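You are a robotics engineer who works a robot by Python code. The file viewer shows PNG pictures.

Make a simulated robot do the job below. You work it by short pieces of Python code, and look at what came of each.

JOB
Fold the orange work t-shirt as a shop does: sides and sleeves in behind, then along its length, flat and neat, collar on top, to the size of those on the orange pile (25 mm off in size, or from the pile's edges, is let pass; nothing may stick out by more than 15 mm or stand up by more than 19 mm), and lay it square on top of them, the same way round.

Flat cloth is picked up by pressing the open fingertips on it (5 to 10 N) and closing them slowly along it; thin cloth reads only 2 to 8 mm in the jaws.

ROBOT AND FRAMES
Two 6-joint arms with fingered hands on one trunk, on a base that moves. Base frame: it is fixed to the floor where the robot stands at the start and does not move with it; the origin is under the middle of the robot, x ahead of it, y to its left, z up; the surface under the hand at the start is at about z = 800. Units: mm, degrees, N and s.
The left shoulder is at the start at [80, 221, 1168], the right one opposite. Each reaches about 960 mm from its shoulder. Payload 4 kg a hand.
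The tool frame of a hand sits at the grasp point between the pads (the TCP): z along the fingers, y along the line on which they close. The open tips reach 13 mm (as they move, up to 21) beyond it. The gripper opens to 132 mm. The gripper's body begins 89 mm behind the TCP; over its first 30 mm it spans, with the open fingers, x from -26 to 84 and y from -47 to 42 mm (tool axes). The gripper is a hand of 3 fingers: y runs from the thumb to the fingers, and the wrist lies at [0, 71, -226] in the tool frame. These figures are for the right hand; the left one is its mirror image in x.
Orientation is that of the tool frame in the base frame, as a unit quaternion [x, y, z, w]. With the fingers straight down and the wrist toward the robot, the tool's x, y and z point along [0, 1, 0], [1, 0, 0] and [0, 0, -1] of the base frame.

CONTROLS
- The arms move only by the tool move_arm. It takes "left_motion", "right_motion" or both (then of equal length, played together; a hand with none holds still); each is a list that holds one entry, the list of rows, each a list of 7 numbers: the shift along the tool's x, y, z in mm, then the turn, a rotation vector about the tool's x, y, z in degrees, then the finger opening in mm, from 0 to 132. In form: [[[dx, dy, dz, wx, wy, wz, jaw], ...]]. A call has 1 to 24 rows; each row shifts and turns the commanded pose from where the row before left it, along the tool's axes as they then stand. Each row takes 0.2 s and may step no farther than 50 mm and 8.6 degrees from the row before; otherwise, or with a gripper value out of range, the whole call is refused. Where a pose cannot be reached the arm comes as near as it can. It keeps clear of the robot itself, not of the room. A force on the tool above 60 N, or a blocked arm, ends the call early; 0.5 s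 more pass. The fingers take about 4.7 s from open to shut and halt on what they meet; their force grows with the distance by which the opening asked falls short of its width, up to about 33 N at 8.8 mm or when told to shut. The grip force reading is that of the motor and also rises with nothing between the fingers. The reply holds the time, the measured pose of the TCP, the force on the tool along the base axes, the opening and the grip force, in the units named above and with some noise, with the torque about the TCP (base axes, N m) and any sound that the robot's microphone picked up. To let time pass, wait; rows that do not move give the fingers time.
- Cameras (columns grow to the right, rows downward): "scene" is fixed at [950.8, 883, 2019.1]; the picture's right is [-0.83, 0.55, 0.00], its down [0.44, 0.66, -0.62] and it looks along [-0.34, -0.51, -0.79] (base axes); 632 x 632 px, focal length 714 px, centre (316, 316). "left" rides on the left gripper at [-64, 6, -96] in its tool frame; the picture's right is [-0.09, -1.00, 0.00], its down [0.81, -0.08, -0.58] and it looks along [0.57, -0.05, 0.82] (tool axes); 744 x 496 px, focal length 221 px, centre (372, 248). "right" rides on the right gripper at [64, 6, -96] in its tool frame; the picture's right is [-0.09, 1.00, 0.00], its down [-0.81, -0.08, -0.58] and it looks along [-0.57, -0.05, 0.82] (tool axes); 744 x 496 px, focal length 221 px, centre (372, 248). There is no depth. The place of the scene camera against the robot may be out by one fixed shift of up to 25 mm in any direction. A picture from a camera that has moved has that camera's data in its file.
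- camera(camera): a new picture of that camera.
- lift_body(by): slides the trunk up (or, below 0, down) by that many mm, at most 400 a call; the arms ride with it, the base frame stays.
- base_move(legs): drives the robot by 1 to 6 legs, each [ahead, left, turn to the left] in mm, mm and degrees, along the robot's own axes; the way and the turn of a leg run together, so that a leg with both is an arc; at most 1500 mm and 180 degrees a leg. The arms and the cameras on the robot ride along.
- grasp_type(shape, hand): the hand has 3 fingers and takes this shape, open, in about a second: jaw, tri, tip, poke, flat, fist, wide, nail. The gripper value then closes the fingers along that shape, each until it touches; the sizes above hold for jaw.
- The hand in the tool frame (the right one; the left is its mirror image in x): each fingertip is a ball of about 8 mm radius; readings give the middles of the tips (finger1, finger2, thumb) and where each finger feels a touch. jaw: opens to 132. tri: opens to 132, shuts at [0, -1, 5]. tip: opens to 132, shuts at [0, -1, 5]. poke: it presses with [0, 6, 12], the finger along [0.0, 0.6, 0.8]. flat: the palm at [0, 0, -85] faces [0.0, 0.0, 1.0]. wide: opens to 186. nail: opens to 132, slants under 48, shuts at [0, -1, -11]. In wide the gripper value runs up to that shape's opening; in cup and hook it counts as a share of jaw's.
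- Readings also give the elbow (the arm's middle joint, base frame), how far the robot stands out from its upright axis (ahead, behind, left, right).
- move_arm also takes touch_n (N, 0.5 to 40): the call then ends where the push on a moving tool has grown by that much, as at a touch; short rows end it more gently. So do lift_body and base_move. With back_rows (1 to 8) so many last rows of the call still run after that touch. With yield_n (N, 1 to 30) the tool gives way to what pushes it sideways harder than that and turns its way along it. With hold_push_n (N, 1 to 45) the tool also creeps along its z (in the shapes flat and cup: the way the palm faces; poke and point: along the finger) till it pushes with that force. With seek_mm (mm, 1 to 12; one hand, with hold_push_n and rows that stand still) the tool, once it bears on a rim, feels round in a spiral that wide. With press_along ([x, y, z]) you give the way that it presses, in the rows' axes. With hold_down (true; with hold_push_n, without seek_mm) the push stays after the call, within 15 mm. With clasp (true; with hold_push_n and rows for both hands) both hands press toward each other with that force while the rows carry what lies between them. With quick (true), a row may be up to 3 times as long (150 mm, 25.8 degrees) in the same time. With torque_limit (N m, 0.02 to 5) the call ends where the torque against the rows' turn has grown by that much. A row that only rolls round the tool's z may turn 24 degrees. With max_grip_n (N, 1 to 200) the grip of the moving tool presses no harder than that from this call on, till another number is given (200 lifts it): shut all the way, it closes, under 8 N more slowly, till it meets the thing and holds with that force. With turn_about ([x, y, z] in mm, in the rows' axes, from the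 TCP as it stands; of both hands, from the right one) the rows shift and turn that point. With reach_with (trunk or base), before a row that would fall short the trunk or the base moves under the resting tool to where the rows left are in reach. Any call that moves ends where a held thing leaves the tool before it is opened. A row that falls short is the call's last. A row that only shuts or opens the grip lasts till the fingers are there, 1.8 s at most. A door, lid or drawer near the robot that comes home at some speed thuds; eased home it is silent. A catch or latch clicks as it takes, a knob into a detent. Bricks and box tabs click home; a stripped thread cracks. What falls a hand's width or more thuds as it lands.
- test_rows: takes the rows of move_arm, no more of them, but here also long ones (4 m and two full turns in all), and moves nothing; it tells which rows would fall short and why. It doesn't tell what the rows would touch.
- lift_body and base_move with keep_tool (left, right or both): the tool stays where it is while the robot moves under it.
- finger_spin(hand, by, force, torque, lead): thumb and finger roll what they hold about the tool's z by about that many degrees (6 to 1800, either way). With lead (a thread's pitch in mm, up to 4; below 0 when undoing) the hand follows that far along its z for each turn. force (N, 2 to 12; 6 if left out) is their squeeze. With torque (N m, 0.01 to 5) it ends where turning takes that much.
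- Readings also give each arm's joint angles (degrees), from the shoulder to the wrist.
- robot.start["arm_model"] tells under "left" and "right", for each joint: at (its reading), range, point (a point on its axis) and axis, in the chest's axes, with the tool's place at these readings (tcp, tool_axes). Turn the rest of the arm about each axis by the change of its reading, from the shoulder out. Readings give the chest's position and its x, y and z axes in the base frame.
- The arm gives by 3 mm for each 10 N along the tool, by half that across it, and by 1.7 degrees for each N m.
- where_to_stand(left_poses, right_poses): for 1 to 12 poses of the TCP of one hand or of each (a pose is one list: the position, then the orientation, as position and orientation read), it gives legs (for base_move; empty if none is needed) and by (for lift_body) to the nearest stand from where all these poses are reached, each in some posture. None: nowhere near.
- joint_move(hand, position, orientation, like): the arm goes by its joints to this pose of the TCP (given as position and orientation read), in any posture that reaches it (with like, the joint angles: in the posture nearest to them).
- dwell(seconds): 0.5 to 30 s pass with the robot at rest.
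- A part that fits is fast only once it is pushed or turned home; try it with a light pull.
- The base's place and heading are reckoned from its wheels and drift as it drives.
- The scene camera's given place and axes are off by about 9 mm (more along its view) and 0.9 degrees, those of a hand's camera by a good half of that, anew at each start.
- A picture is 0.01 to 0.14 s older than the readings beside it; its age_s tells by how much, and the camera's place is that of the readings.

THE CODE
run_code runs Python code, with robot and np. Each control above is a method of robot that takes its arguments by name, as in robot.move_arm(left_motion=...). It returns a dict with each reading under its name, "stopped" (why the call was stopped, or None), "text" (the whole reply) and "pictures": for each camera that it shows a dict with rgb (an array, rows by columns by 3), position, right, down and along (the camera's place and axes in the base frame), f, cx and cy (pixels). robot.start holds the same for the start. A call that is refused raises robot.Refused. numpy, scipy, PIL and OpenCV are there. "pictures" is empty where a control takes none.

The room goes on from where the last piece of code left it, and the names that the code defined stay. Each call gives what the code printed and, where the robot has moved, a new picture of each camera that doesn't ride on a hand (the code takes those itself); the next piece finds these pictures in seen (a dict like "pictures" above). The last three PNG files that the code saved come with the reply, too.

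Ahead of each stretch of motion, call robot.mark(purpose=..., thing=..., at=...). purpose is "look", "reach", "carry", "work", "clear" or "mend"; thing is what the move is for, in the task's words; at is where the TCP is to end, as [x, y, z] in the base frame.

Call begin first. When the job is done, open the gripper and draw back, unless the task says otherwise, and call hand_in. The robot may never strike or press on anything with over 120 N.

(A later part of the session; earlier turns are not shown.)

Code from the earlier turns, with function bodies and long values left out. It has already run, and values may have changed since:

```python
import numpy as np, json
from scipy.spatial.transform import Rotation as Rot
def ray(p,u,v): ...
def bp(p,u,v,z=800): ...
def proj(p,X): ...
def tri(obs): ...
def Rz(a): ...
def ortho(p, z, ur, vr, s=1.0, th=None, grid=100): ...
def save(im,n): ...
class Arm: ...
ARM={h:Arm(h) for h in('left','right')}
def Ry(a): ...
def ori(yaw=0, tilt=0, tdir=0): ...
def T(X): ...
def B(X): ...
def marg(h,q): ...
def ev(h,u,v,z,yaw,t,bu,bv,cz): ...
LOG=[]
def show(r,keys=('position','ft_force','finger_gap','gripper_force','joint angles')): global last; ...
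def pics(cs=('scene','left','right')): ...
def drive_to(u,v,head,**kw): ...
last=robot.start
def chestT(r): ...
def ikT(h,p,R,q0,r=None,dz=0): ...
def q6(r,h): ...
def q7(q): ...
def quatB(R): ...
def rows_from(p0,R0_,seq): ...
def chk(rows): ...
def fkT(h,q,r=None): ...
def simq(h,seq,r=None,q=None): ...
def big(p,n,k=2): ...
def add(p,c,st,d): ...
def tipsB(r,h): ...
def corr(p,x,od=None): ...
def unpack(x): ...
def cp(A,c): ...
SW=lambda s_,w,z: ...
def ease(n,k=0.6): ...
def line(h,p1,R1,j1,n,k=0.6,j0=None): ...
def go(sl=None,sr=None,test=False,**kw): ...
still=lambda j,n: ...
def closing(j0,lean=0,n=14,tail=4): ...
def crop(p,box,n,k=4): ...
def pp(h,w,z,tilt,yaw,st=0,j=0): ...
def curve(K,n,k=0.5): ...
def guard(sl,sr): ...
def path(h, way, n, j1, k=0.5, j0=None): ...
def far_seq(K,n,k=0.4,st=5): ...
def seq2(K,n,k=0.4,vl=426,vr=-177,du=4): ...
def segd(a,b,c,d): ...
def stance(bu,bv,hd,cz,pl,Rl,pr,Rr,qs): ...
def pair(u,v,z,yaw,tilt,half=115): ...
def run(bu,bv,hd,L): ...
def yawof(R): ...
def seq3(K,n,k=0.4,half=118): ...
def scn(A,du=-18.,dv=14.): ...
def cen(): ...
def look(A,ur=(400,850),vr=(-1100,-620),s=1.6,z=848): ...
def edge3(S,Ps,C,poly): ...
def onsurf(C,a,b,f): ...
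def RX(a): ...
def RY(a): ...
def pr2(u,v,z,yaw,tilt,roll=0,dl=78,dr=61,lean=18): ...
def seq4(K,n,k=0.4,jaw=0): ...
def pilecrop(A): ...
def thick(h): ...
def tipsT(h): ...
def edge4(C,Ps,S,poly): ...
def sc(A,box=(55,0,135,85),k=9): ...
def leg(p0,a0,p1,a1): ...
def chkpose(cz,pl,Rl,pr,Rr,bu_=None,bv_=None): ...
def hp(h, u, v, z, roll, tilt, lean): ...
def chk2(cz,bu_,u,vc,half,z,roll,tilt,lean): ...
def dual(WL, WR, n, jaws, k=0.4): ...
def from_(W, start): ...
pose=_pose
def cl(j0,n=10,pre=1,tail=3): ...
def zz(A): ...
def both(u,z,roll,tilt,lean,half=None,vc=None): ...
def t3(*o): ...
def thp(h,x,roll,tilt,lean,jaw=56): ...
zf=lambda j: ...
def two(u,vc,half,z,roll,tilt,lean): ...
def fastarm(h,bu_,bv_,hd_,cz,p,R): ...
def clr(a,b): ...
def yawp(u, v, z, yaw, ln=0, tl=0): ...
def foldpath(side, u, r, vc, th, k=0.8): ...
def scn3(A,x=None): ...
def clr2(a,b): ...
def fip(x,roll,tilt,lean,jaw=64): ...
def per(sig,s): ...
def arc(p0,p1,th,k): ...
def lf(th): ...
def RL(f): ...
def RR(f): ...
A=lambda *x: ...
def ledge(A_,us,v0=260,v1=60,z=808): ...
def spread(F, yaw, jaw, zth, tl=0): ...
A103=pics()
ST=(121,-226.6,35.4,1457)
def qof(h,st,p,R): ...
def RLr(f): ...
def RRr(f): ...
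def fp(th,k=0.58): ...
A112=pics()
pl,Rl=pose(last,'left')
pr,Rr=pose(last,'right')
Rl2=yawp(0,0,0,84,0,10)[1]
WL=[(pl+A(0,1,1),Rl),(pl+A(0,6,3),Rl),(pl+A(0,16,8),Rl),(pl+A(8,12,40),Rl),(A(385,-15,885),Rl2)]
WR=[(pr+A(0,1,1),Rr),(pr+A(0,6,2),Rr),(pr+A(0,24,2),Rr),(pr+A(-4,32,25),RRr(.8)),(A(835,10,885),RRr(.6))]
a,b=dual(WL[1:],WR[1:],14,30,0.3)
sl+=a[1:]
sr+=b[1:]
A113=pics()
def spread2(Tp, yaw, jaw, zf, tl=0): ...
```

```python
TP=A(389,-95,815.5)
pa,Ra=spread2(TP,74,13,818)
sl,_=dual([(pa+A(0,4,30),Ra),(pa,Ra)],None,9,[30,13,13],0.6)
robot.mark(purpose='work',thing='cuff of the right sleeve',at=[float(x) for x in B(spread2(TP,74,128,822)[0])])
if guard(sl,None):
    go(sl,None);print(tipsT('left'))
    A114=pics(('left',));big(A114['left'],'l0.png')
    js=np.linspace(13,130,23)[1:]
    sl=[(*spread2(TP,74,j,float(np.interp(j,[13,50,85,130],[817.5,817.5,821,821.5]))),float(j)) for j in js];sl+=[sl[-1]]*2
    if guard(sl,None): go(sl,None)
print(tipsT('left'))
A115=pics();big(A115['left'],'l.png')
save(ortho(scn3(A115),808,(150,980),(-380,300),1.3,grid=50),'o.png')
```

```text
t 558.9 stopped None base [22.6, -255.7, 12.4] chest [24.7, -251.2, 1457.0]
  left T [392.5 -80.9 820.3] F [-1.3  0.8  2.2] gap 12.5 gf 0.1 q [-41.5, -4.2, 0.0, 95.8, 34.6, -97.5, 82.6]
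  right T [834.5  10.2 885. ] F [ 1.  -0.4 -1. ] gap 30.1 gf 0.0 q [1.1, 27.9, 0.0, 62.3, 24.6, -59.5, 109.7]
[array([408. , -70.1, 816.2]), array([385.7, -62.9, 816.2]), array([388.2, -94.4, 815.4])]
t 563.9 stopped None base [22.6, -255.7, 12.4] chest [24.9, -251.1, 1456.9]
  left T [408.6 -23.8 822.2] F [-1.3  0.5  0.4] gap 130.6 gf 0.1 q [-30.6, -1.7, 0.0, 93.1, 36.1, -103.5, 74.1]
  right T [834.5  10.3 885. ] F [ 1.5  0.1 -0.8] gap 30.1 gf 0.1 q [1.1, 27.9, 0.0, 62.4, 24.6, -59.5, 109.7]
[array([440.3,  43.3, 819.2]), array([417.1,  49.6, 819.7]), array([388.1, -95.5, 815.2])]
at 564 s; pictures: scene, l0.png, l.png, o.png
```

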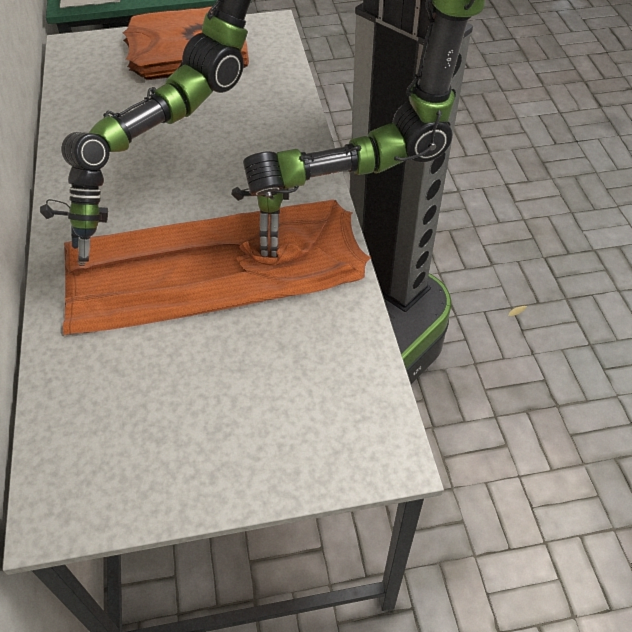

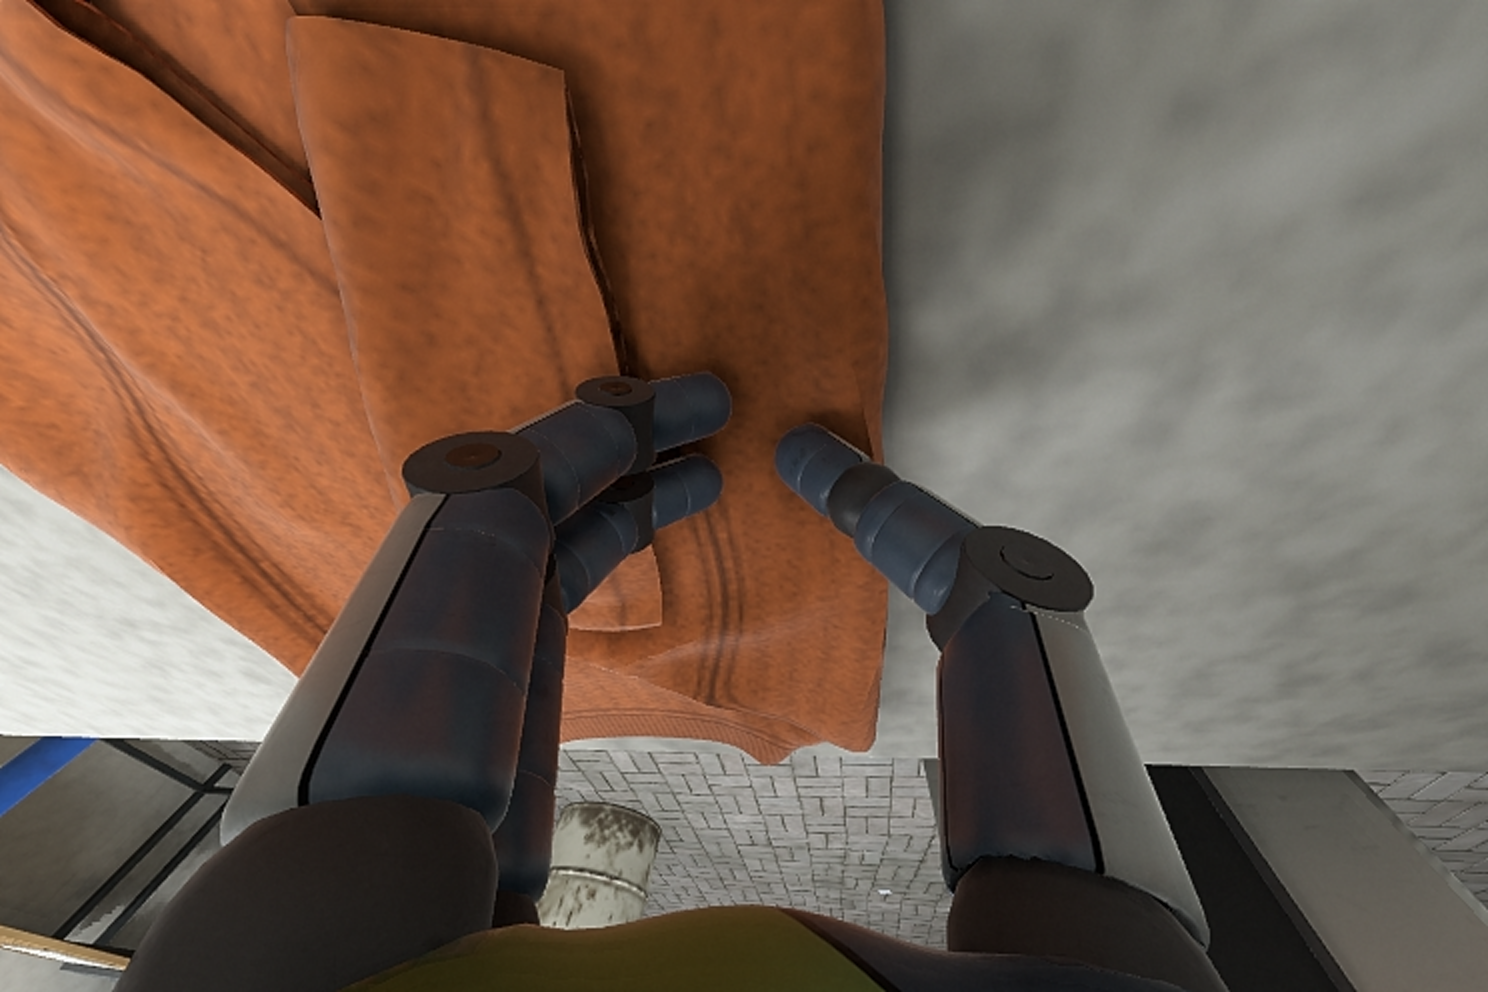

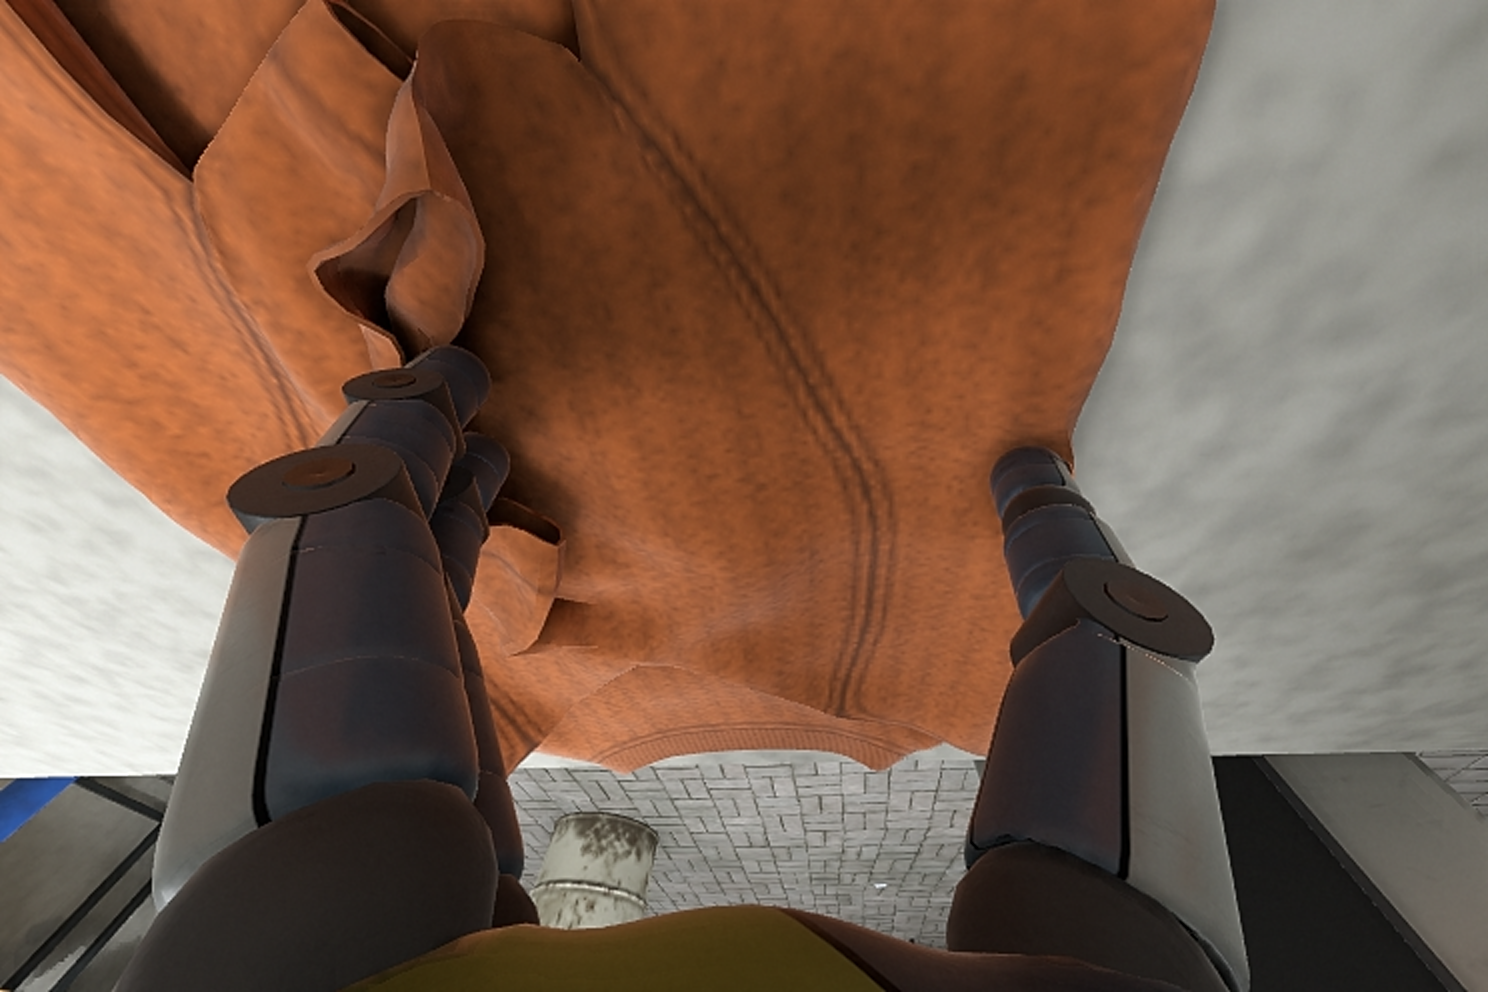

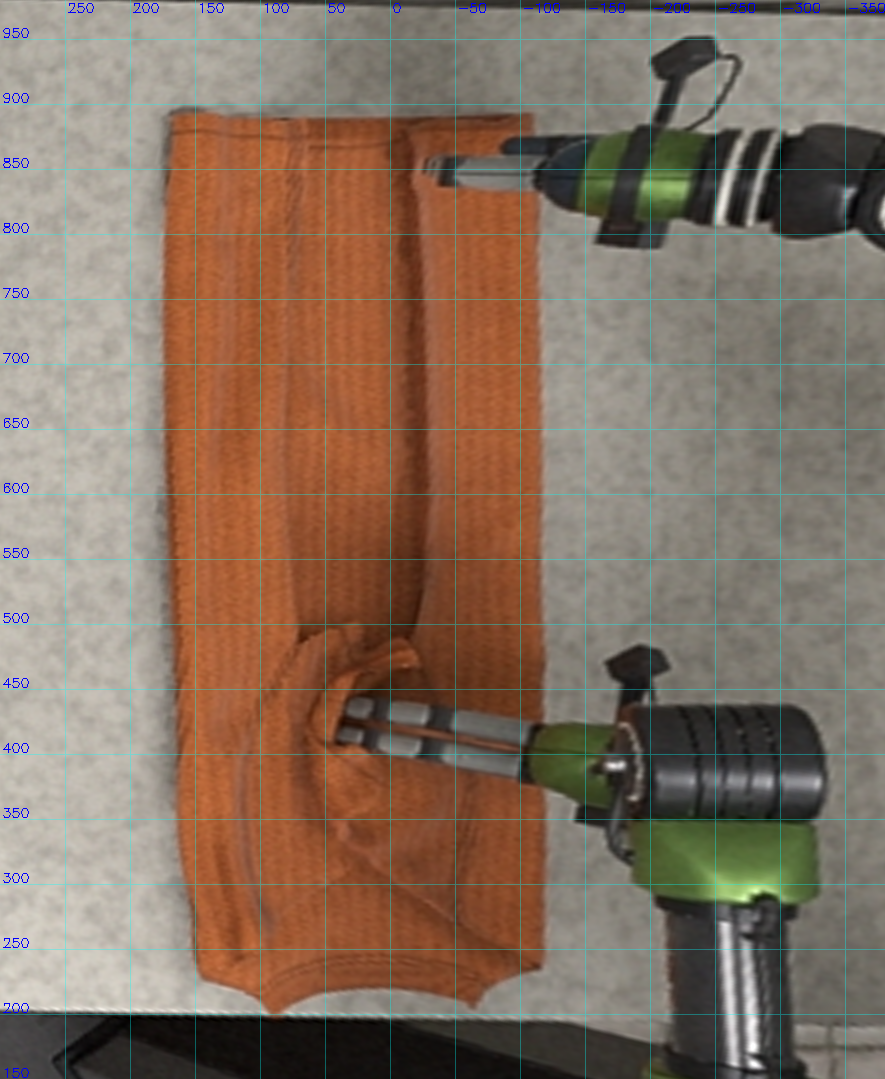

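```python
print(ledge(A115,range(240,900,40),-330,-50))
crop(A115['left'],(120,0,330,350),'l.png',3.4)
crop(A115['scene'],(220,200,340,300),'s.png',9)
save(ortho(cp(A115,'left'),815,(280,520),(-140,140),3.5,grid=20),'o.png')
```

```text
240:-115.0 280:-117.5 320:-119.0 360:-119.0 400:None 440:-114.5 480:-117.5 520:-115.0 560:-115.5 600:-116.5 640:-116.5 680:-116.0 720:-115.0 760:-114.5 800:-113.5 840:None 880:-107.0
at 564 s; pictures: l.png, s.png, o.png
```

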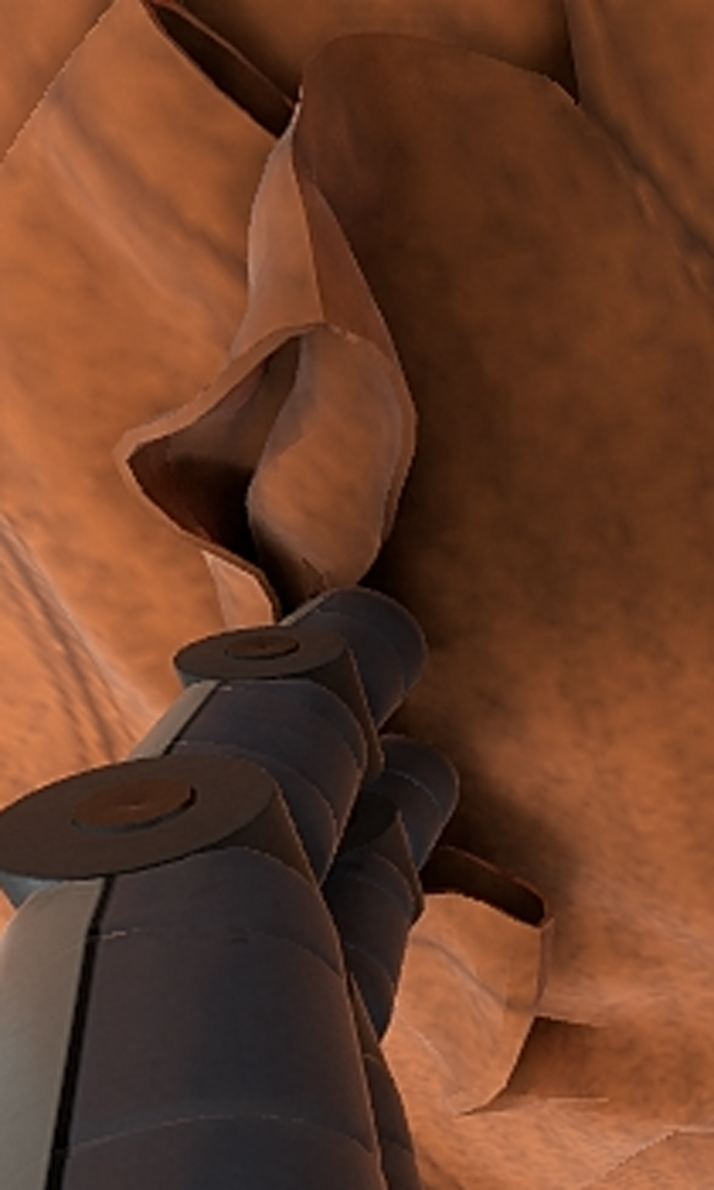

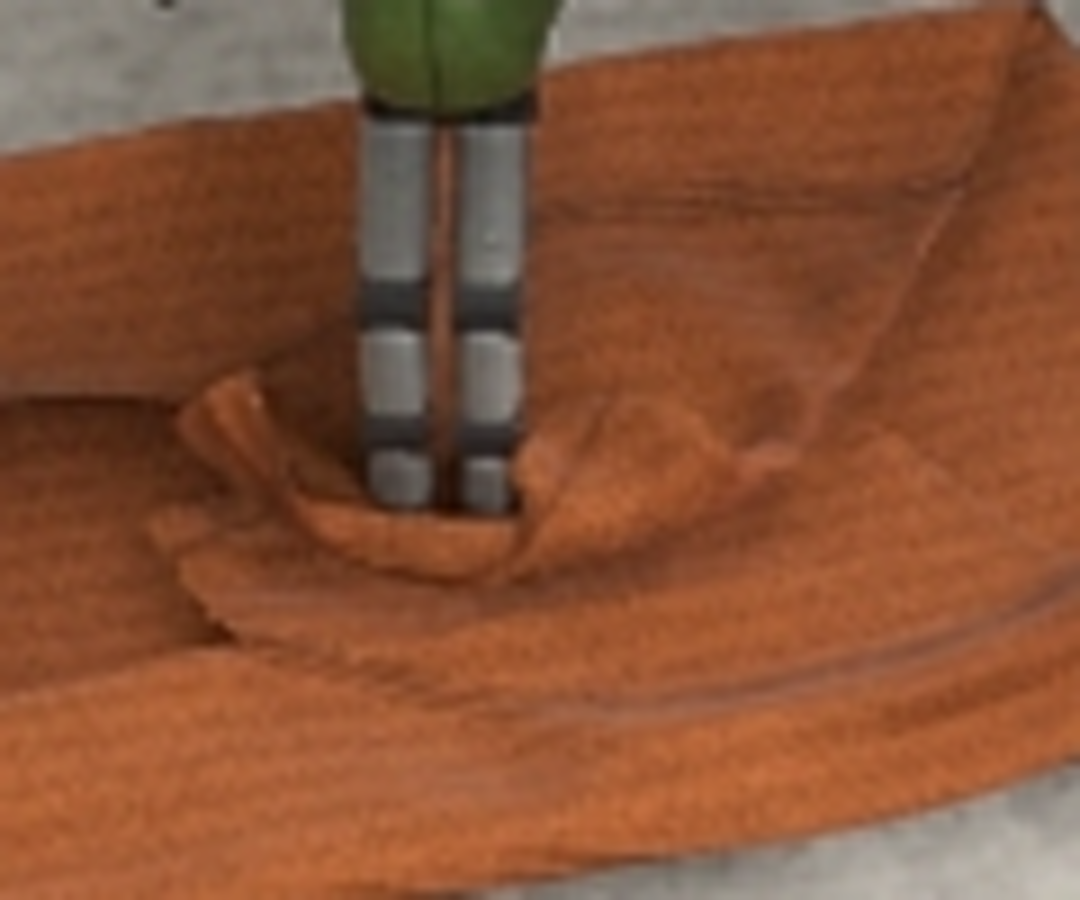

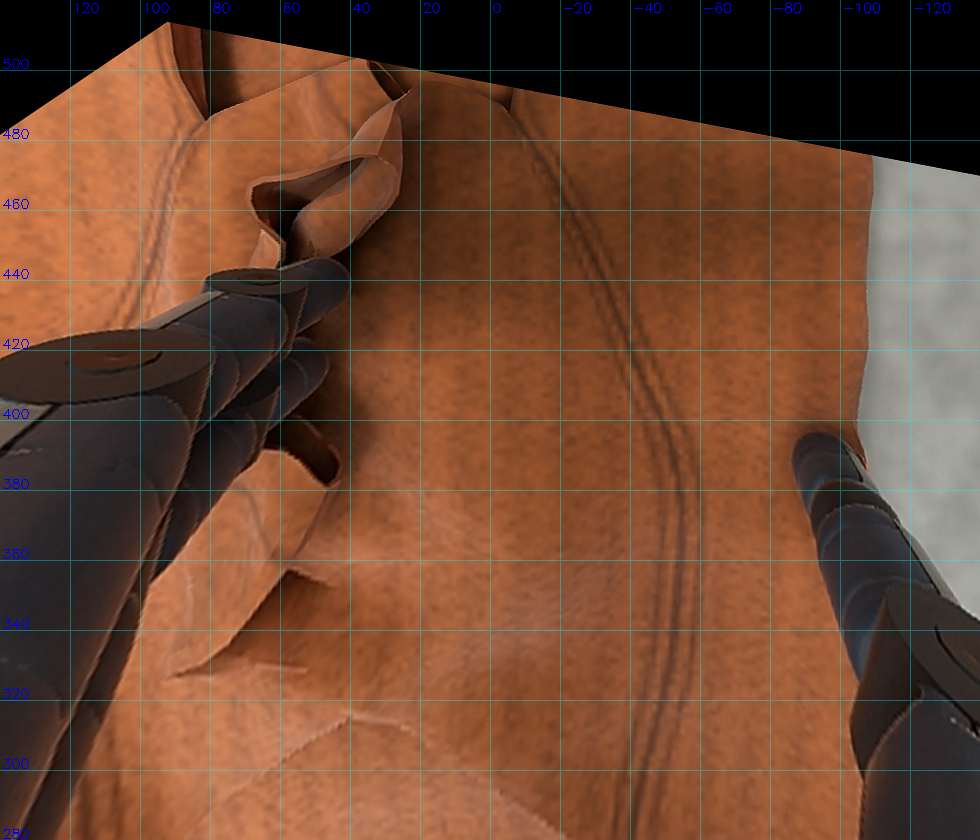

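```python
J=130
path=[((427,55,822.5),79,824,0),((400,66,823.5),88,830,3),((380,90,823.5),94,832,4),((374,116,825),96,835,5),((388,112,862),92,872,8)]
WL=[spread(A(*F),yw,J,zt,tl) for F,yw,zt,tl in path]
print([qof('left',ST,*w)[0] for w in WL])
sl,_=dual(WL,None,18,J,0.3)
robot.mark(purpose='work',thing='cuff of the right sleeve',at=[float(x) for x in B(WL[-1][0])])
if guard(sl,None): go(sl,None)
A116=pics();big(A116['left'],'l.png')
crop(A116['scene'],(220,190,380,310),'s.png',7)
save(ortho(cp(A116,'left'),817,(220,520),(-140,200),3.2,grid=20),'o.png')
print(ledge(A116,range(240,900,40)));print(ledge(A116,range(240,900,40),-330,-50))
```

```text
[11, 16, 17, 15, 10]
t 568.4 stopped None base [22.6, -255.7, 12.4] chest [24.5, -250.9, 1456.9]
  left T [389.4  38.7 872.7] F [-1.4  0.6 -0.9] gap 130.6 gf 0.0 q [-13.7, -9.3, 0.0, 107.5, 45.0, -103.5, 75.7]
  right T [834.3  10.4 885.2] F [ 1.4  0.  -0.7] gap 30.1 gf 0.1 q [1.1, 27.9, 0.0, 62.4, 24.6, -59.5, 109.7]
240:150.0 280:152.5 320:161.0 360:165.0 400:162.5 440:164.5 480:166.0 520:168.5 560:170.0 600:171.5 640:173.0 680:174.0 720:174.5 760:174.5 800:174.0 840:171.5 880:167.5
240:-116.0 280:-116.0 320:-93.5 360:None 400:-115.5 440:-117.0 480:-118.0 520:-115.0 560:-115.0 600:-116.5 640:-116.5 680:-115.5 720:-115.0 760:-114.0 800:-113.5 840:None 880:-107.0
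at 568 s; pictures: scene, l.png, s.png, o.png
```

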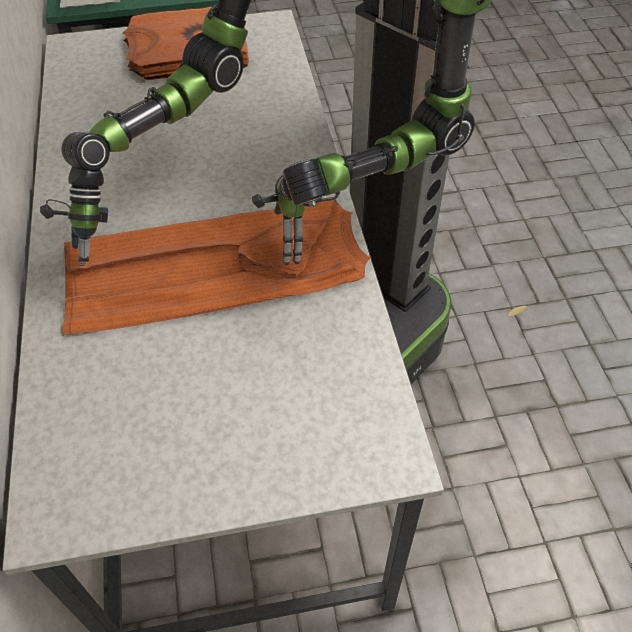

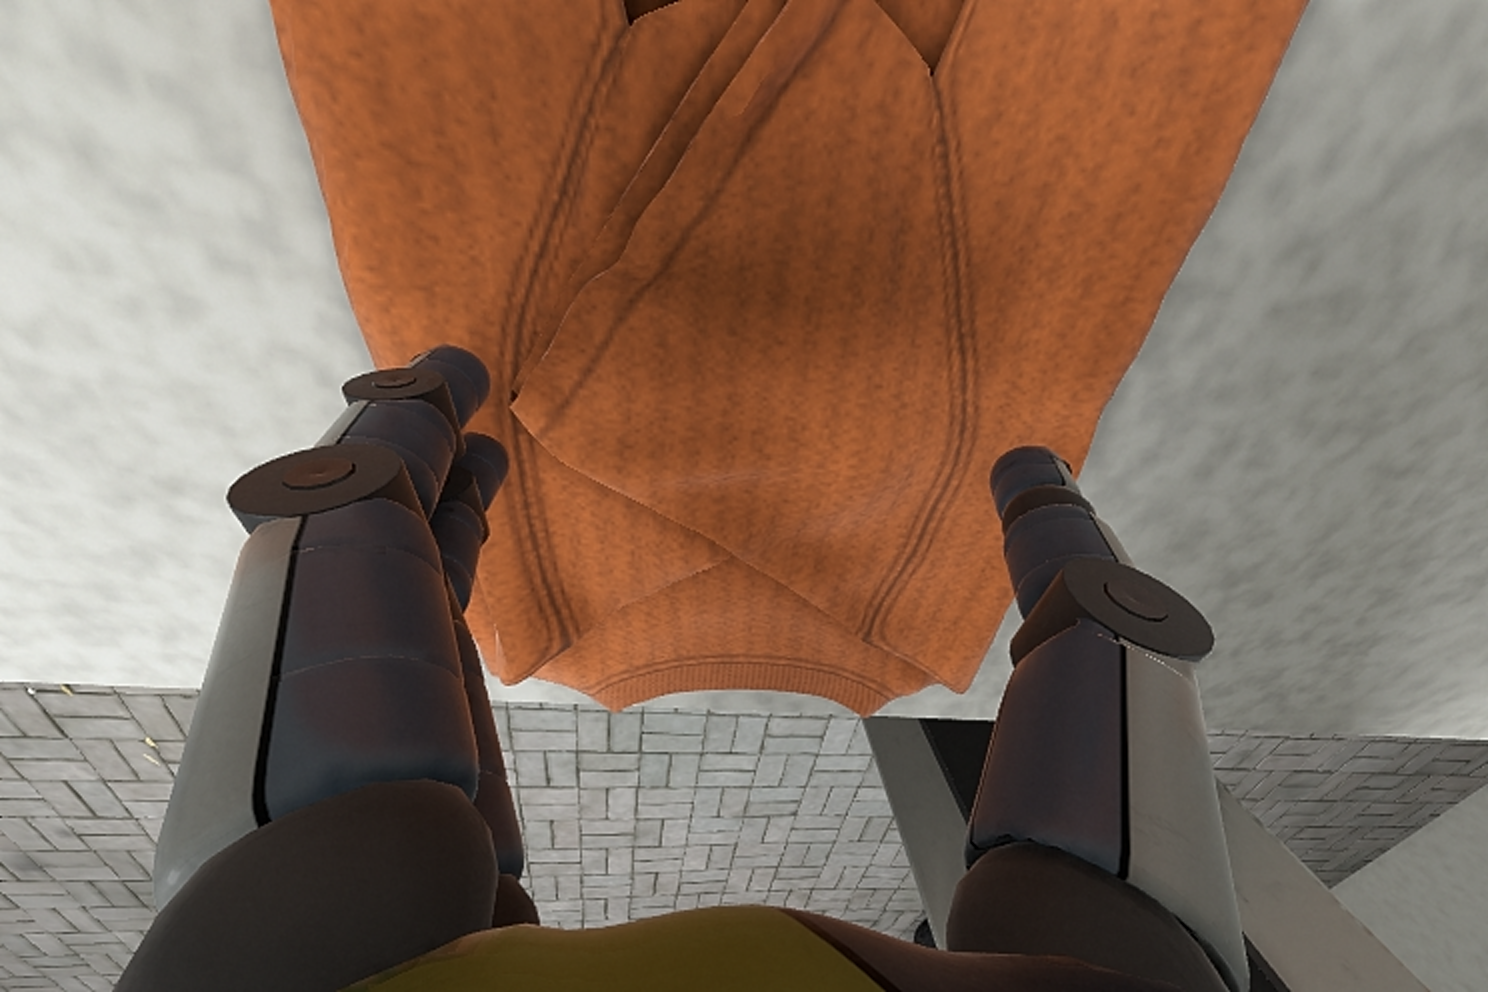

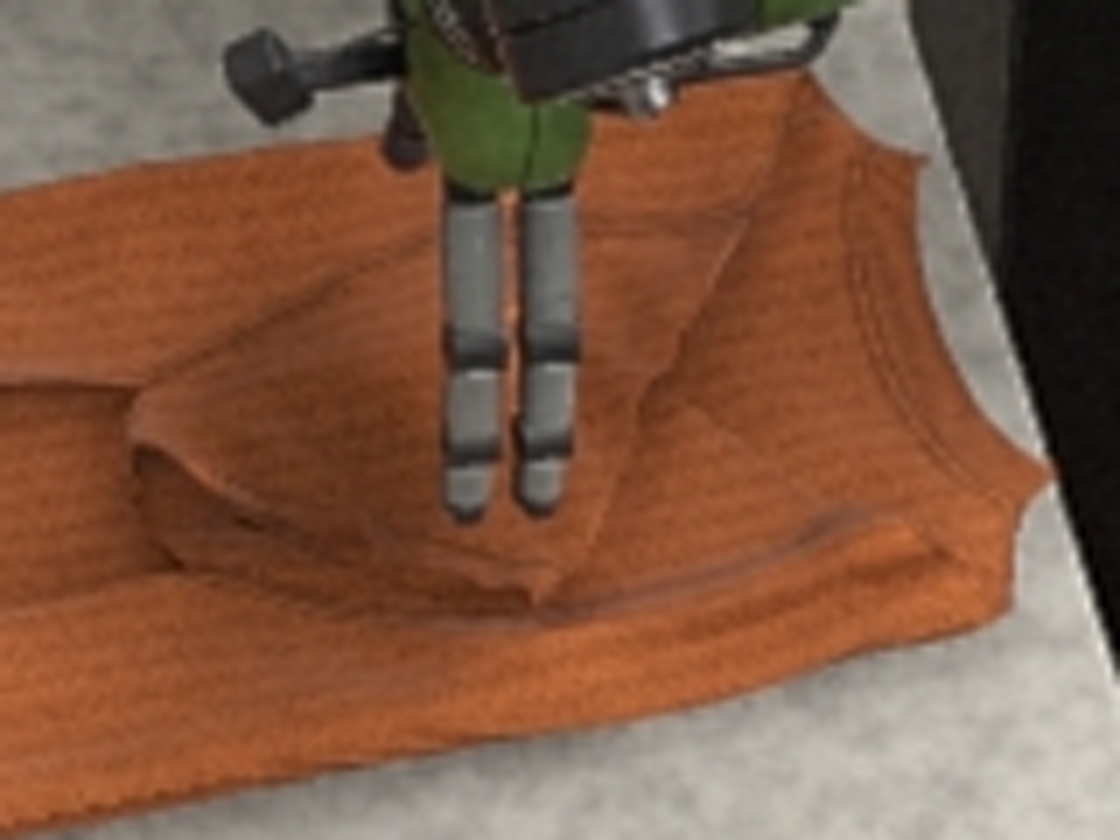

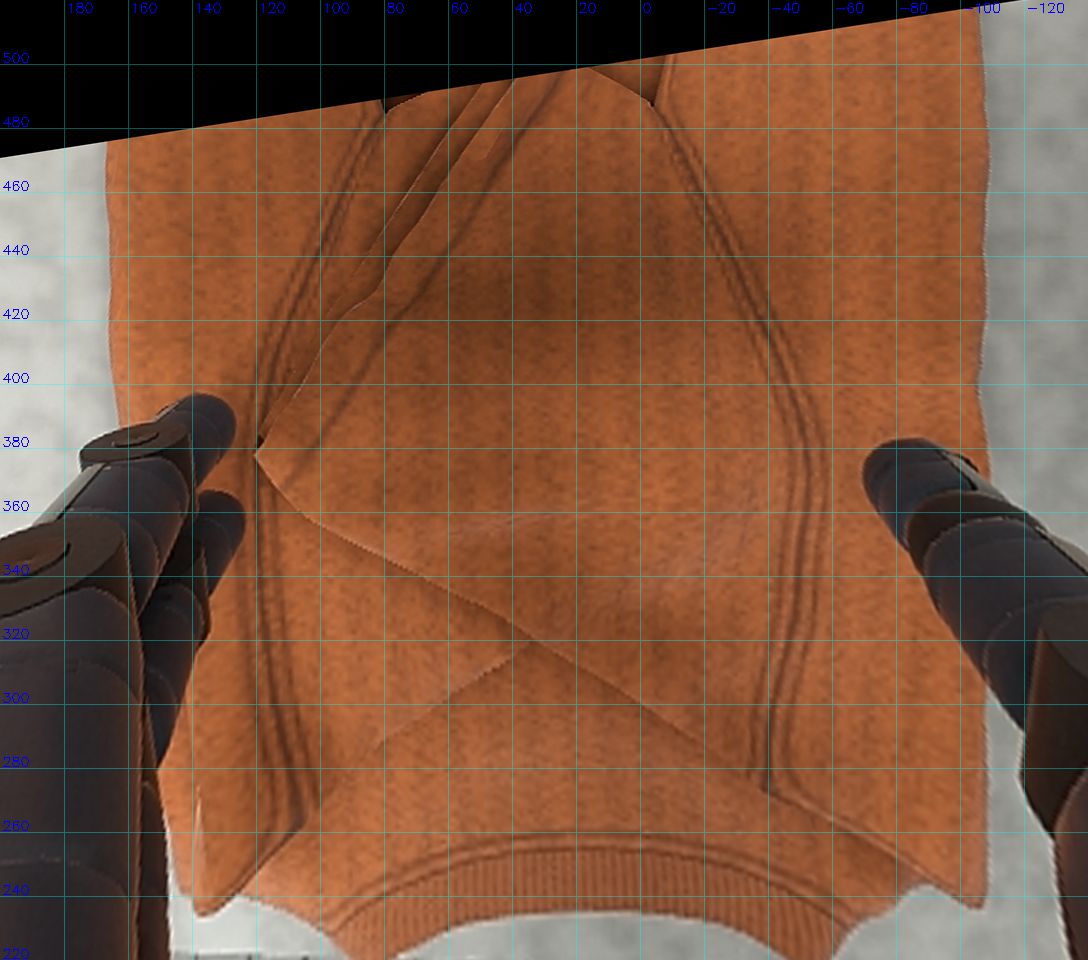

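```python
print(robot.start['arm_model']['left']['range'],robot.start['arm_model']['right']['range'])
def Rg(h,phi,al,sign,fin=True):
    s=1 if h=='left' else -1;c=-1 if fin else 1
    p,a=np.radians(phi),np.radians(al)
    d=np.array([c*np.cos(p),-s*np.sin(p),0])
    z=d*np.cos(a)+A(0,0,-np.sin(a));y=(d*np.sin(a)+A(0,0,np.cos(a)))*(sign if fin else -sign)
    return np.stack([np.cross(y,z),y,z],1)
SEEDS={'left':[[-8,5,85,0,-90,0],[0,10,70,60,-90,90],[0,10,70,-60,-90,-90],[0,10,70,30,-60,150],[0,10,70,-30,-60,-150]]}
SEEDS['right']=[[-a[0],a[1],a[2],-a[3],a[4],-a[5]] for a in SEEDS['left']]
def qof2(h,st,p,R):
    c=np.array([st[0],st[1],st[3]]);Q=Rz(np.radians(st[2]));b=None
    for sd in SEEDS[h]:
        q,e=ARM[h].ik(Q.T@(np.array(p)-c),Q.T@R,np.array(sd,float));m=marg(h,q)-e
        if b is None or m>b[0]: b=(round(m),q.round().tolist())
    return b
import time;t0=time.time()
print(qof2('left',(120,-680,0,1457),A(650,-750,875),Rg('left',60,50,1)),time.time()-t0)
print(qof2('right',ST,*pose(last,'right')))
```

```text
[[-107.0, 107.0], [-66.0, 124.0], [0.0, 0.0], [2.0, 147.0], [-164.0, 164.0], [-115.0, 115.0], [-172.0, 172.0]] [[-107.0, 107.0], [-66.0, 124.0], [0.0, 0.0], [2.0, 147.0], [-164.0, 164.0], [-115.0, 115.0], [-172.0, 172.0]]
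(26, [-23.0, 26.0, 62.0, 0.0, -89.0, -97.0]) 0.06088972091674805
(57, [0.0, 29.0, 60.0, 25.0, -58.0, 110.0])
at 568 s; pictures: none, as the robot has not moved
```

```python
sts=[(120,-680,hd_,cz) for hd_ in(-30,-15,0) for cz in(1300,1450,1570)]+[(-110,-850,0,cz) for cz in(1300,1450,1570)]
for sign in(1,-1):
  for phi in(0,30,60,90):
    for al in(40,60,80):
        best=None
        for st in sts:
            a=qof2('left',st,A(650,-750,878),Rg('left',phi,al,sign))
            if best is not None and a[0]<best[0]: continue
            b=qof2('right',st,A(650,-950,878),Rg('right',phi,al,sign))
            m=min(a[0],b[0])
            if best is None or m>best[0]: best=(m,st,a,b)
        print(sign,phi,al,best)
```

```text
1 0 40 (-17, (120, -680, 0, 1450), (-12, [-27.0, 54.0, 12.0, 5.0, -73.0, -155.0]), (-17, [6.0, 36.0, 45.0, 0.0, -91.0, 172.0]))
1 0 60 (-8, (120, -680, 0, 1570), (-8, [-30.0, 45.0, 12.0, -7.0, -47.0, -146.0]), (-8, [6.0, 25.0, 48.0, 2.0, -63.0, 172.0]))
1 0 80 (3, (-110, -850, 0, 1300), (3, [-10.0, 52.0, 46.0, -5.0, -69.0, -169.0]), (3, [-11.0, 52.0, 46.0, -6.0, -69.0, -169.0]))
1 30 40 (11, (120, -680, 0, 1450), (27, [-22.0, 44.0, 29.0, 8.0, -80.0, -130.0]), (11, [11.0, 34.0, 48.0, 3.0, -92.0, -161.0]))
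1 30 60 (17, (120, -680, -30, 1450), (21, [4.0, 10.0, 90.0, -8.0, -94.0, -125.0]), (17, [-24.0, 46.0, 32.0, -4.0, -69.0, -155.0]))
1 30 80 (35, (-110, -850, 0, 1300), (35, [-12.0, 54.0, 42.0, -20.0, -74.0, -137.0]), (36, [-12.0, 54.0, 42.0, -20.0, -74.0, -136.0]))
1 60 40 (21, (120, -680, -15, 1450), (21, [-3.0, 16.0, 75.0, 10.0, -94.0, -101.0]), (30, [-1.0, 40.0, 38.0, 7.0, -85.0, -135.0]))
1 60 60 (31, (120, -680, 0, 1570), (31, [-27.0, 33.0, 33.0, -11.0, -66.0, -89.0]), (43, [11.0, 20.0, 55.0, -8.0, -69.0, -129.0]))
1 60 80 (33, (120, -680, -15, 1570), (33, [-22.0, 19.0, 58.0, -30.0, -82.0, -77.0]), (51, [-14.0, 22.0, 53.0, -29.0, -62.0, -110.0]))
1 90 40 (43, (120, -680, 0, 1570), (44, [-20.0, 22.0, 46.0, 10.0, -65.0, -74.0]), (43, [21.0, 23.0, 45.0, 10.0, -72.0, -115.0]))
1 90 60 (38, (120, -680, 0, 1570), (38, [-28.0, 26.0, 46.0, -9.0, -77.0, -60.0]), (39, [12.0, 16.0, 62.0, -10.0, -76.0, -100.0]))
1 90 80 (21, (120, -680, -15, 1570), (21, [-21.0, 22.0, 54.0, -24.0, -94.0, -51.0]), (40, [-14.0, 26.0, 47.0, -31.0, -75.0, -82.0]))
-1 0 40 (-160, (120, -680, 0, 1450), (-150, [-24.0, 55.0, 2.0, 37.0, -115.0, 30.0]), (-160, [5.0, 51.0, 2.0, -7.0, -115.0, -6.0]))
-1 0 60 (-70, (120, -680, 0, 1450), (-70, [-25.0, 58.0, 2.0, 28.0, -115.0, 25.0]), (-65, [5.0, 54.0, 2.0, -5.0, -115.0, -5.0]))
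-1 0 80 (-34, (120, -680, -15, 1450), (-34, [-12.0, 50.0, 17.0, 23.0, -115.0, 28.0]), (0, [-12.0, 55.0, 10.0, -3.0, -115.0, -3.0]))
-1 30 40 (-141, (120, -680, 0, 1450), (-83, [-16.0, 52.0, 6.0, 60.0, -115.0, 45.0]), (-141, [12.0, 51.0, 2.0, 27.0, -115.0, 22.0]))
-1 30 60 (-50, (120, -680, 0, 1450), (-25, [-19.0, 51.0, 12.0, 50.0, -110.0, 46.0]), (-50, [12.0, 54.0, 2.0, 20.0, -115.0, 18.0]))
-1 30 80 (-12, (120, -680, -15, 1450), (-12, [-8.0, 25.0, 63.0, -137.0, 115.0, -116.0]), (-4, [-7.0, 58.0, 2.0, 17.0, -108.0, 20.0]))
-1 60 40 (-75, (120, -680, 0, 1450), (-11, [-10.0, 44.0, 12.0, -102.0, 104.0, -126.0]), (-75, [21.0, 50.0, 2.0, 51.0, -115.0, 38.0]))
-1 60 60 (-8, (120, -680, 0, 1450), (16, [-14.0, 33.0, 44.0, 67.0, -99.0, 72.0]), (-8, [20.0, 53.0, 2.0, 41.0, -115.0, 35.0]))
-1 60 80 (5, (120, -680, 0, 1570), (5, [-21.0, 42.0, 12.0, 52.0, -73.0, 57.0]), (15, [16.0, 34.0, 28.0, 33.0, -100.0, 39.0]))
-1 90 40 (1, (120, -680, -30, 1300), (26, [29.0, -4.0, 108.0, 90.0, -89.0, 104.0]), (1, [-6.0, 47.0, 31.0, 85.0, -114.0, 77.0]))
-1 90 60 (9, (120, -680, -15, 1450), (37, [2.0, 4.0, 85.0, 70.0, -78.0, 94.0]), (9, [7.0, 32.0, 45.0, 65.0, -106.0, 70.0]))
-1 90 80 (24, (-110, -850, 0, 1300), (24, [-1.0, 60.0, 26.0, 50.0, -87.0, 88.0]), (24, [-1.0, 60.0, 26.0, 50.0, -87.0, 88.0]))
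at 568 s; pictures: none, as the robot has not moved
```

```python
for phi in(30,45,60):
  for al in(-15,0,15,30):
    row=[]
    for bu_ in(-200,-320,-440):
        for cz in(1150,1300,1450):
            a=qof2('left',(bu_,18,0,cz),A(170,118,803),Rg('left',phi,al,1,False))
            row.append((a[0],bu_,cz,a[1]))
    row.sort(reverse=True);print(phi,al,row[0],[r[:3] for r in row[1:5]])
# thumb and finger profile from a hand picture
Cc=cp(A103,'left');pq,Rq=pose(LOG[[id(o) for o,_ in LOG].index(id(A103))][1],'left')
def prof(x,y,xt):
    d=np.array(Cc['along'])+np.array(Cc['right'])*(x-Cc['cx'])/Cc['f']+np.array(Cc['down'])*(y-Cc['cy'])/Cc['f']
    o=Rq.T@(T(Cc['position'])-pq);d=Rq.T@T(d);return (o+d*(xt-o[0])/d[0]).round(1)
print('thumb tip',prof(405,227,0),'j1',prof(432,248,0),'j2 disc',prof(515,281,-11),'outer',prof(547,292,-11),'base outer',prof(604,470,0))
print('finger tip',prof(350,202,-12),'j1 disc',prof(306,194,-22),'j2 disc',prof(235,230,-23),'outer',prof(200,235,-23),'base',prof(112,415,-12))
```

```text
30 -15 (20, -440, 1150, [-3.0, -1.0, 81.0, -16.0, 69.0, -152.0]) [(18, -320, 1150), (12, -200, 1150), (11, -320, 1300), (7, -200, 1300)]
30 0 (32, -440, 1150, [-1.0, -6.0, 96.0, -30.0, 48.0, -140.0]) [(29, -320, 1150), (22, -200, 1150), (18, -320, 1300), (18, -440, 1300)]
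30 15 (39, -440, 1150, [-0.0, -8.0, 108.0, -57.0, 32.0, -113.0]) [(30, -440, 1300), (28, -320, 1300), (25, -320, 1150), (22, -200, 1300)]
30 30 (56, -440, 1300, [-1.0, -6.0, 91.0, -62.0, 33.0, -116.0]) [(41, -320, 1300), (31, -440, 1150), (24, -200, 1300), (23, -320, 1450)]
45 -15 (38, -440, 1150, [3.0, 4.0, 75.0, -26.0, 77.0, -132.0]) [(37, -320, 1150), (30, -200, 1150), (11, -320, 1300), (8, -200, 1300)]
45 0 (53, -440, 1150, [6.0, -1.0, 90.0, -42.0, 62.0, -118.0]) [(41, -320, 1150), (31, -320, 1300), (30, -200, 1150), (30, -440, 1300)]
45 15 (48, -440, 1300, [7.0, 2.0, 71.0, -52.0, 66.0, -124.0]) [(46, -320, 1300), (46, -440, 1150), (34, -200, 1300), (29, -320, 1150)]
45 30 (61, -440, 1300, [7.0, -0.0, 85.0, -73.0, 54.0, -105.0]) [(46, -320, 1300), (44, -320, 1450), (39, -200, 1450), (37, -440, 1150)]
60 -15 (28, -320, 1150, [10.0, -8.0, 87.0, -33.0, 87.0, -112.0]) [(27, -440, 1150), (22, -200, 1150), (1, -320, 1300), (0, -200, 1300)]
60 0 (39, -440, 1150, [10.0, 7.0, 80.0, -48.0, 76.0, -105.0]) [(37, -320, 1150), (27, -200, 1150), (19, -320, 1300), (15, -440, 1300)]
60 15 (45, -440, 1150, [12.0, 6.0, 92.0, -66.0, 70.0, -90.0]) [(36, -320, 1150), (33, -440, 1300), (30, -320, 1300), (23, -200, 1150)]
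60 30 (46, -440, 1150, [11.0, 8.0, 100.0, 94.0, -69.0, 106.0]) [(42, -440, 1300), (39, -320, 1300), (32, -320, 1450), (29, -200, 1300)]
thumb tip [  0.  -14.9   4.3] j1 [  0.  -25.7 -13.6] j2 disc [-11.  -43.8 -45.3] outer [-11.  -52.1 -49.3] base outer [  0.  -44.7 -87.9]
finger tip [-12.   14.8   2.5] j1 disc [-22.   30.7 -16.5] j2 disc [-23.   41.7 -47.7] outer [-23.   48.5 -51.4] base [-12.   43.9 -86.1]
at 568 s; pictures: none, as the robot has not moved
```

```python
def Rh(h,phi,al):
    # fingers toward the robot / underneath; al=90 straight down, al<90 pointing ahead (and inward by phi), al>90 pointing back
    return Rg(h,phi,al,1,False)
for phi in(5,12,20):
  for al in(90,80,70):
    row=[]
    for bu_ in(60,130):
        for cz in(1250,1350,1457):
            a=qof2('left',(bu_,28,0,cz),A(890,120,815),Rh('left',phi,al))
            row.append((a[0],bu_,cz,a[1]))
    row.sort(reverse=True);print(phi,al,row[0],[r[:3] for r in row[1:6]])
print(Rh('left',12,90).round(2))
for phi in(5,12,20):
  for al in(60,45,35):
    row=[]
    for bu_ in(-200,-300,-400):
        for cz in(1250,1350,1457):
            a=qof2('left',(bu_,28,0,cz),A(250,110,840),Rh('left',phi,al))
            row.append((a[0],bu_,cz,a[1]))
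    row.sort(reverse=True);print(phi,al,row[0],[r[:3] for r in row[1:6]])
```

```text
5 90 (1, 130, 1350, [-11.0, 44.0, 41.0, -5.0, -46.0, -171.0]) [(-3, 60, 1250), (-5, 130, 1250), (-20, 130, 1457), (-32, 60, 1350), (-74, 60, 1457)]
5 80 (2, 130, 1457, [-12.0, 48.0, 12.0, -28.0, -11.0, -148.0]) [(2, 130, 1350), (-1, 130, 1250), (-1, 60, 1250), (-3, 60, 1350), (-51, 60, 1457)]
5 70 (24, 130, 1457, [-12.0, 38.0, 26.0, -54.0, -8.0, -123.0]) [(11, 60, 1350), (6, 130, 1350), (1, 130, 1250), (1, 60, 1250), (-38, 60, 1457)]
12 90 (-9, 60, 1250, [-9.0, 71.0, 3.0, 6.0, -34.0, 172.0]) [(-17, 130, 1350), (-25, 130, 1250), (-28, 130, 1457), (-34, 60, 1350), (-79, 60, 1457)]
12 80 (-6, 130, 1457, [-10.0, 48.0, 12.0, 8.0, -9.0, 171.0]) [(-10, 60, 1350), (-11, 60, 1250), (-13, 130, 1350), (-21, 130, 1250), (-53, 60, 1457)]
12 70 (11, 130, 1457, [-10.0, 37.0, 27.0, 19.0, -5.0, 161.0]) [(2, 60, 1350), (-8, 60, 1250), (-9, 130, 1350), (-17, 130, 1250), (-37, 60, 1457)]
20 90 (7, 130, 1350, [-10.0, 44.0, 41.0, 9.0, -46.0, 165.0]) [(6, 60, 1250), (3, 130, 1250), (-18, 130, 1457), (-24, 60, 1350), (-70, 60, 1457)]
20 80 (9, 130, 1350, [-9.0, 35.0, 55.0, 13.0, -41.0, 163.0]) [(9, 60, 1250), (5, 130, 1250), (2, 130, 1457), (-1, 60, 1350), (-52, 60, 1457)]
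20 70 (26, 60, 1350, [-7.0, 47.0, 28.0, 35.0, -20.0, 140.0]) [(23, 130, 1457), (15, 130, 1350), (12, 60, 1250), (7, 130, 1250), (-39, 60, 1457)]
[[-0.2 -1.   0. ]
 [-1.   0.2 -0. ]
 [ 0.  -0.  -1. ]]
5 60 (47, -300, 1457, [-22.0, -8.0, 90.0, -51.0, -21.0, -125.0]) [(45, -200, 1457), (40, -400, 1457), (26, -200, 1350), (23, -300, 1350), (15, -400, 1350)]
5 45 (55, -400, 1350, [-18.0, 0.0, 92.0, -62.0, -15.0, -117.0]) [(50, -300, 1457), (43, -200, 1457), (41, -300, 1350), (38, -400, 1457), (32, -200, 1350)]
5 35 (48, -400, 1350, [-19.0, -1.0, 87.0, 56.0, 17.0, 124.0]) [(47, -300, 1350), (43, -400, 1250), (38, -200, 1350), (37, -200, 1457), (29, -300, 1250)]
12 60 (44, -200, 1457, [-27.0, -22.0, 102.0, -52.0, -18.0, -124.0]) [(21, -200, 1350), (20, -300, 1457), (10, -200, 1250), (5, -300, 1350), (3, -400, 1457)]
12 45 (41, -300, 1350, [-19.0, -15.0, 106.0, -48.0, -10.0, -131.0]) [(40, -200, 1457), (31, -200, 1350), (24, -300, 1457), (14, -200, 1250), (11, -400, 1350)]
12 35 (36, -200, 1350, [-31.0, -30.0, 110.0, -127.0, -24.0, -52.0]) [(30, -300, 1350), (28, -300, 1250), (21, -200, 1457), (19, -200, 1250), (10, -400, 1250)]
20 60 (32, -400, 1457, [-11.0, 7.0, 74.0, 38.0, -14.0, 140.0]) [(16, -300, 1457), (10, -400, 1350), (3, -300, 1350), (3, -400, 1250), (-2, -200, 1457)]
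20 45 (47, -400, 1350, [-10.0, 0.0, 92.0, 55.0, -12.0, 125.0]) [(37, -300, 1350), (30, -400, 1457), (21, -300, 1457), (14, -400, 1250), (11, -200, 1350)]
20 35 (42, -400, 1250, [-10.0, -2.0, 105.0, 55.0, -13.0, 127.0]) [(41, -400, 1350), (28, -300, 1250), (26, -300, 1350), (18, -200, 1250), (11, -400, 1457)]
at 568 s; pictures: none, as the robot has not moved
```

```python
def Rv(h,yaw,ty,tx=0):
    # vertical tool at this (outward) yaw, tipped about its closing line by ty (wrist back and out), and by tx (fingers side up)
    s=1 if h=='left' else -1
    R=ori(s*yaw,0,0)
    return R@Rot.from_euler('y',s*ty,degrees=True).as_matrix()@Rot.from_euler('x',-tx,degrees=True).as_matrix()
print(Rv('left',45,20,0).round(2));print(Rv('left',45,0,10).round(2));print(Rv('right',45,20,0).round(2))
for yaw in(30,45,60,75):
  for ty in(0,12,24):
    row=[]
    for cz in(1200,1280,1360,1457):
        a=qof2('left',(135,28,0,cz),A(872,150,815),Rv('left',yaw,ty))
        row.append((a[0],cz,a[1]))
    row.sort(reverse=True);print(yaw,ty,row[0],[r[:2] for r in row[1:]])
```

```text
[[-0.7  0.7 -0.2]
 [ 0.7  0.7  0.2]
 [ 0.3  0.  -0.9]]
[[-0.7  0.7  0.1]
 [ 0.7  0.7  0.1]
 [ 0.   0.2 -1. ]]
[[ 0.7  0.7 -0.2]
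 [ 0.7 -0.7 -0.2]
 [-0.3  0.  -0.9]]
30 0 (-16, 1200, [-5.0, 72.0, 12.0, -156.0, 114.0, -141.0]) [(-25, 1280), (-46, 1360), (-82, 1457)]
30 12 (-39, 1200, [-8.0, 74.0, 8.0, -163.0, 115.0, -136.0]) [(-50, 1280), (-67, 1360), (-102, 1457)]
30 24 (-65, 1200, [-11.0, 75.0, 4.0, 11.0, -115.0, 50.0]) [(-78, 1280), (-93, 1360), (-127, 1457)]
45 0 (-1, 1200, [-4.0, 71.0, 12.0, -149.0, 109.0, -128.0]) [(-14, 1280), (-37, 1360), (-74, 1457)]
45 12 (-33, 1200, [-6.0, 72.0, 12.0, -154.0, 113.0, -121.0]) [(-42, 1280), (-64, 1360), (-100, 1457)]
45 24 (-66, 1200, [-8.0, 73.0, 10.0, -159.0, 115.0, -116.0]) [(-77, 1280), (-94, 1360), (-129, 1457)]
60 0 (7, 1200, [-3.0, 64.0, 27.0, 37.0, -108.0, 69.0]) [(-2, 1280), (-26, 1360), (-64, 1457)]
60 12 (-20, 1200, [-5.0, 72.0, 12.0, -147.0, 107.0, -108.0]) [(-35, 1280), (-58, 1360), (-94, 1457)]
60 24 (-59, 1200, [-6.0, 72.0, 12.0, 30.0, -111.0, 78.0]) [(-69, 1280), (-91, 1360), (-126, 1457)]
75 0 (15, 1280, [-2.0, 62.0, 17.0, 39.0, -90.0, 74.0]) [(11, 1200), (-14, 1360), (-53, 1457)]
75 12 (-8, 1200, [-3.0, 71.0, 12.0, -143.0, 100.0, -96.0]) [(-25, 1280), (-48, 1360), (-85, 1457)]
75 24 (-44, 1200, [-4.0, 71.0, 12.0, 37.0, -105.0, 90.0]) [(-61, 1280), (-84, 1360), (-119, 1457)]
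at 568 s; pictures: none, as the robot has not moved
```

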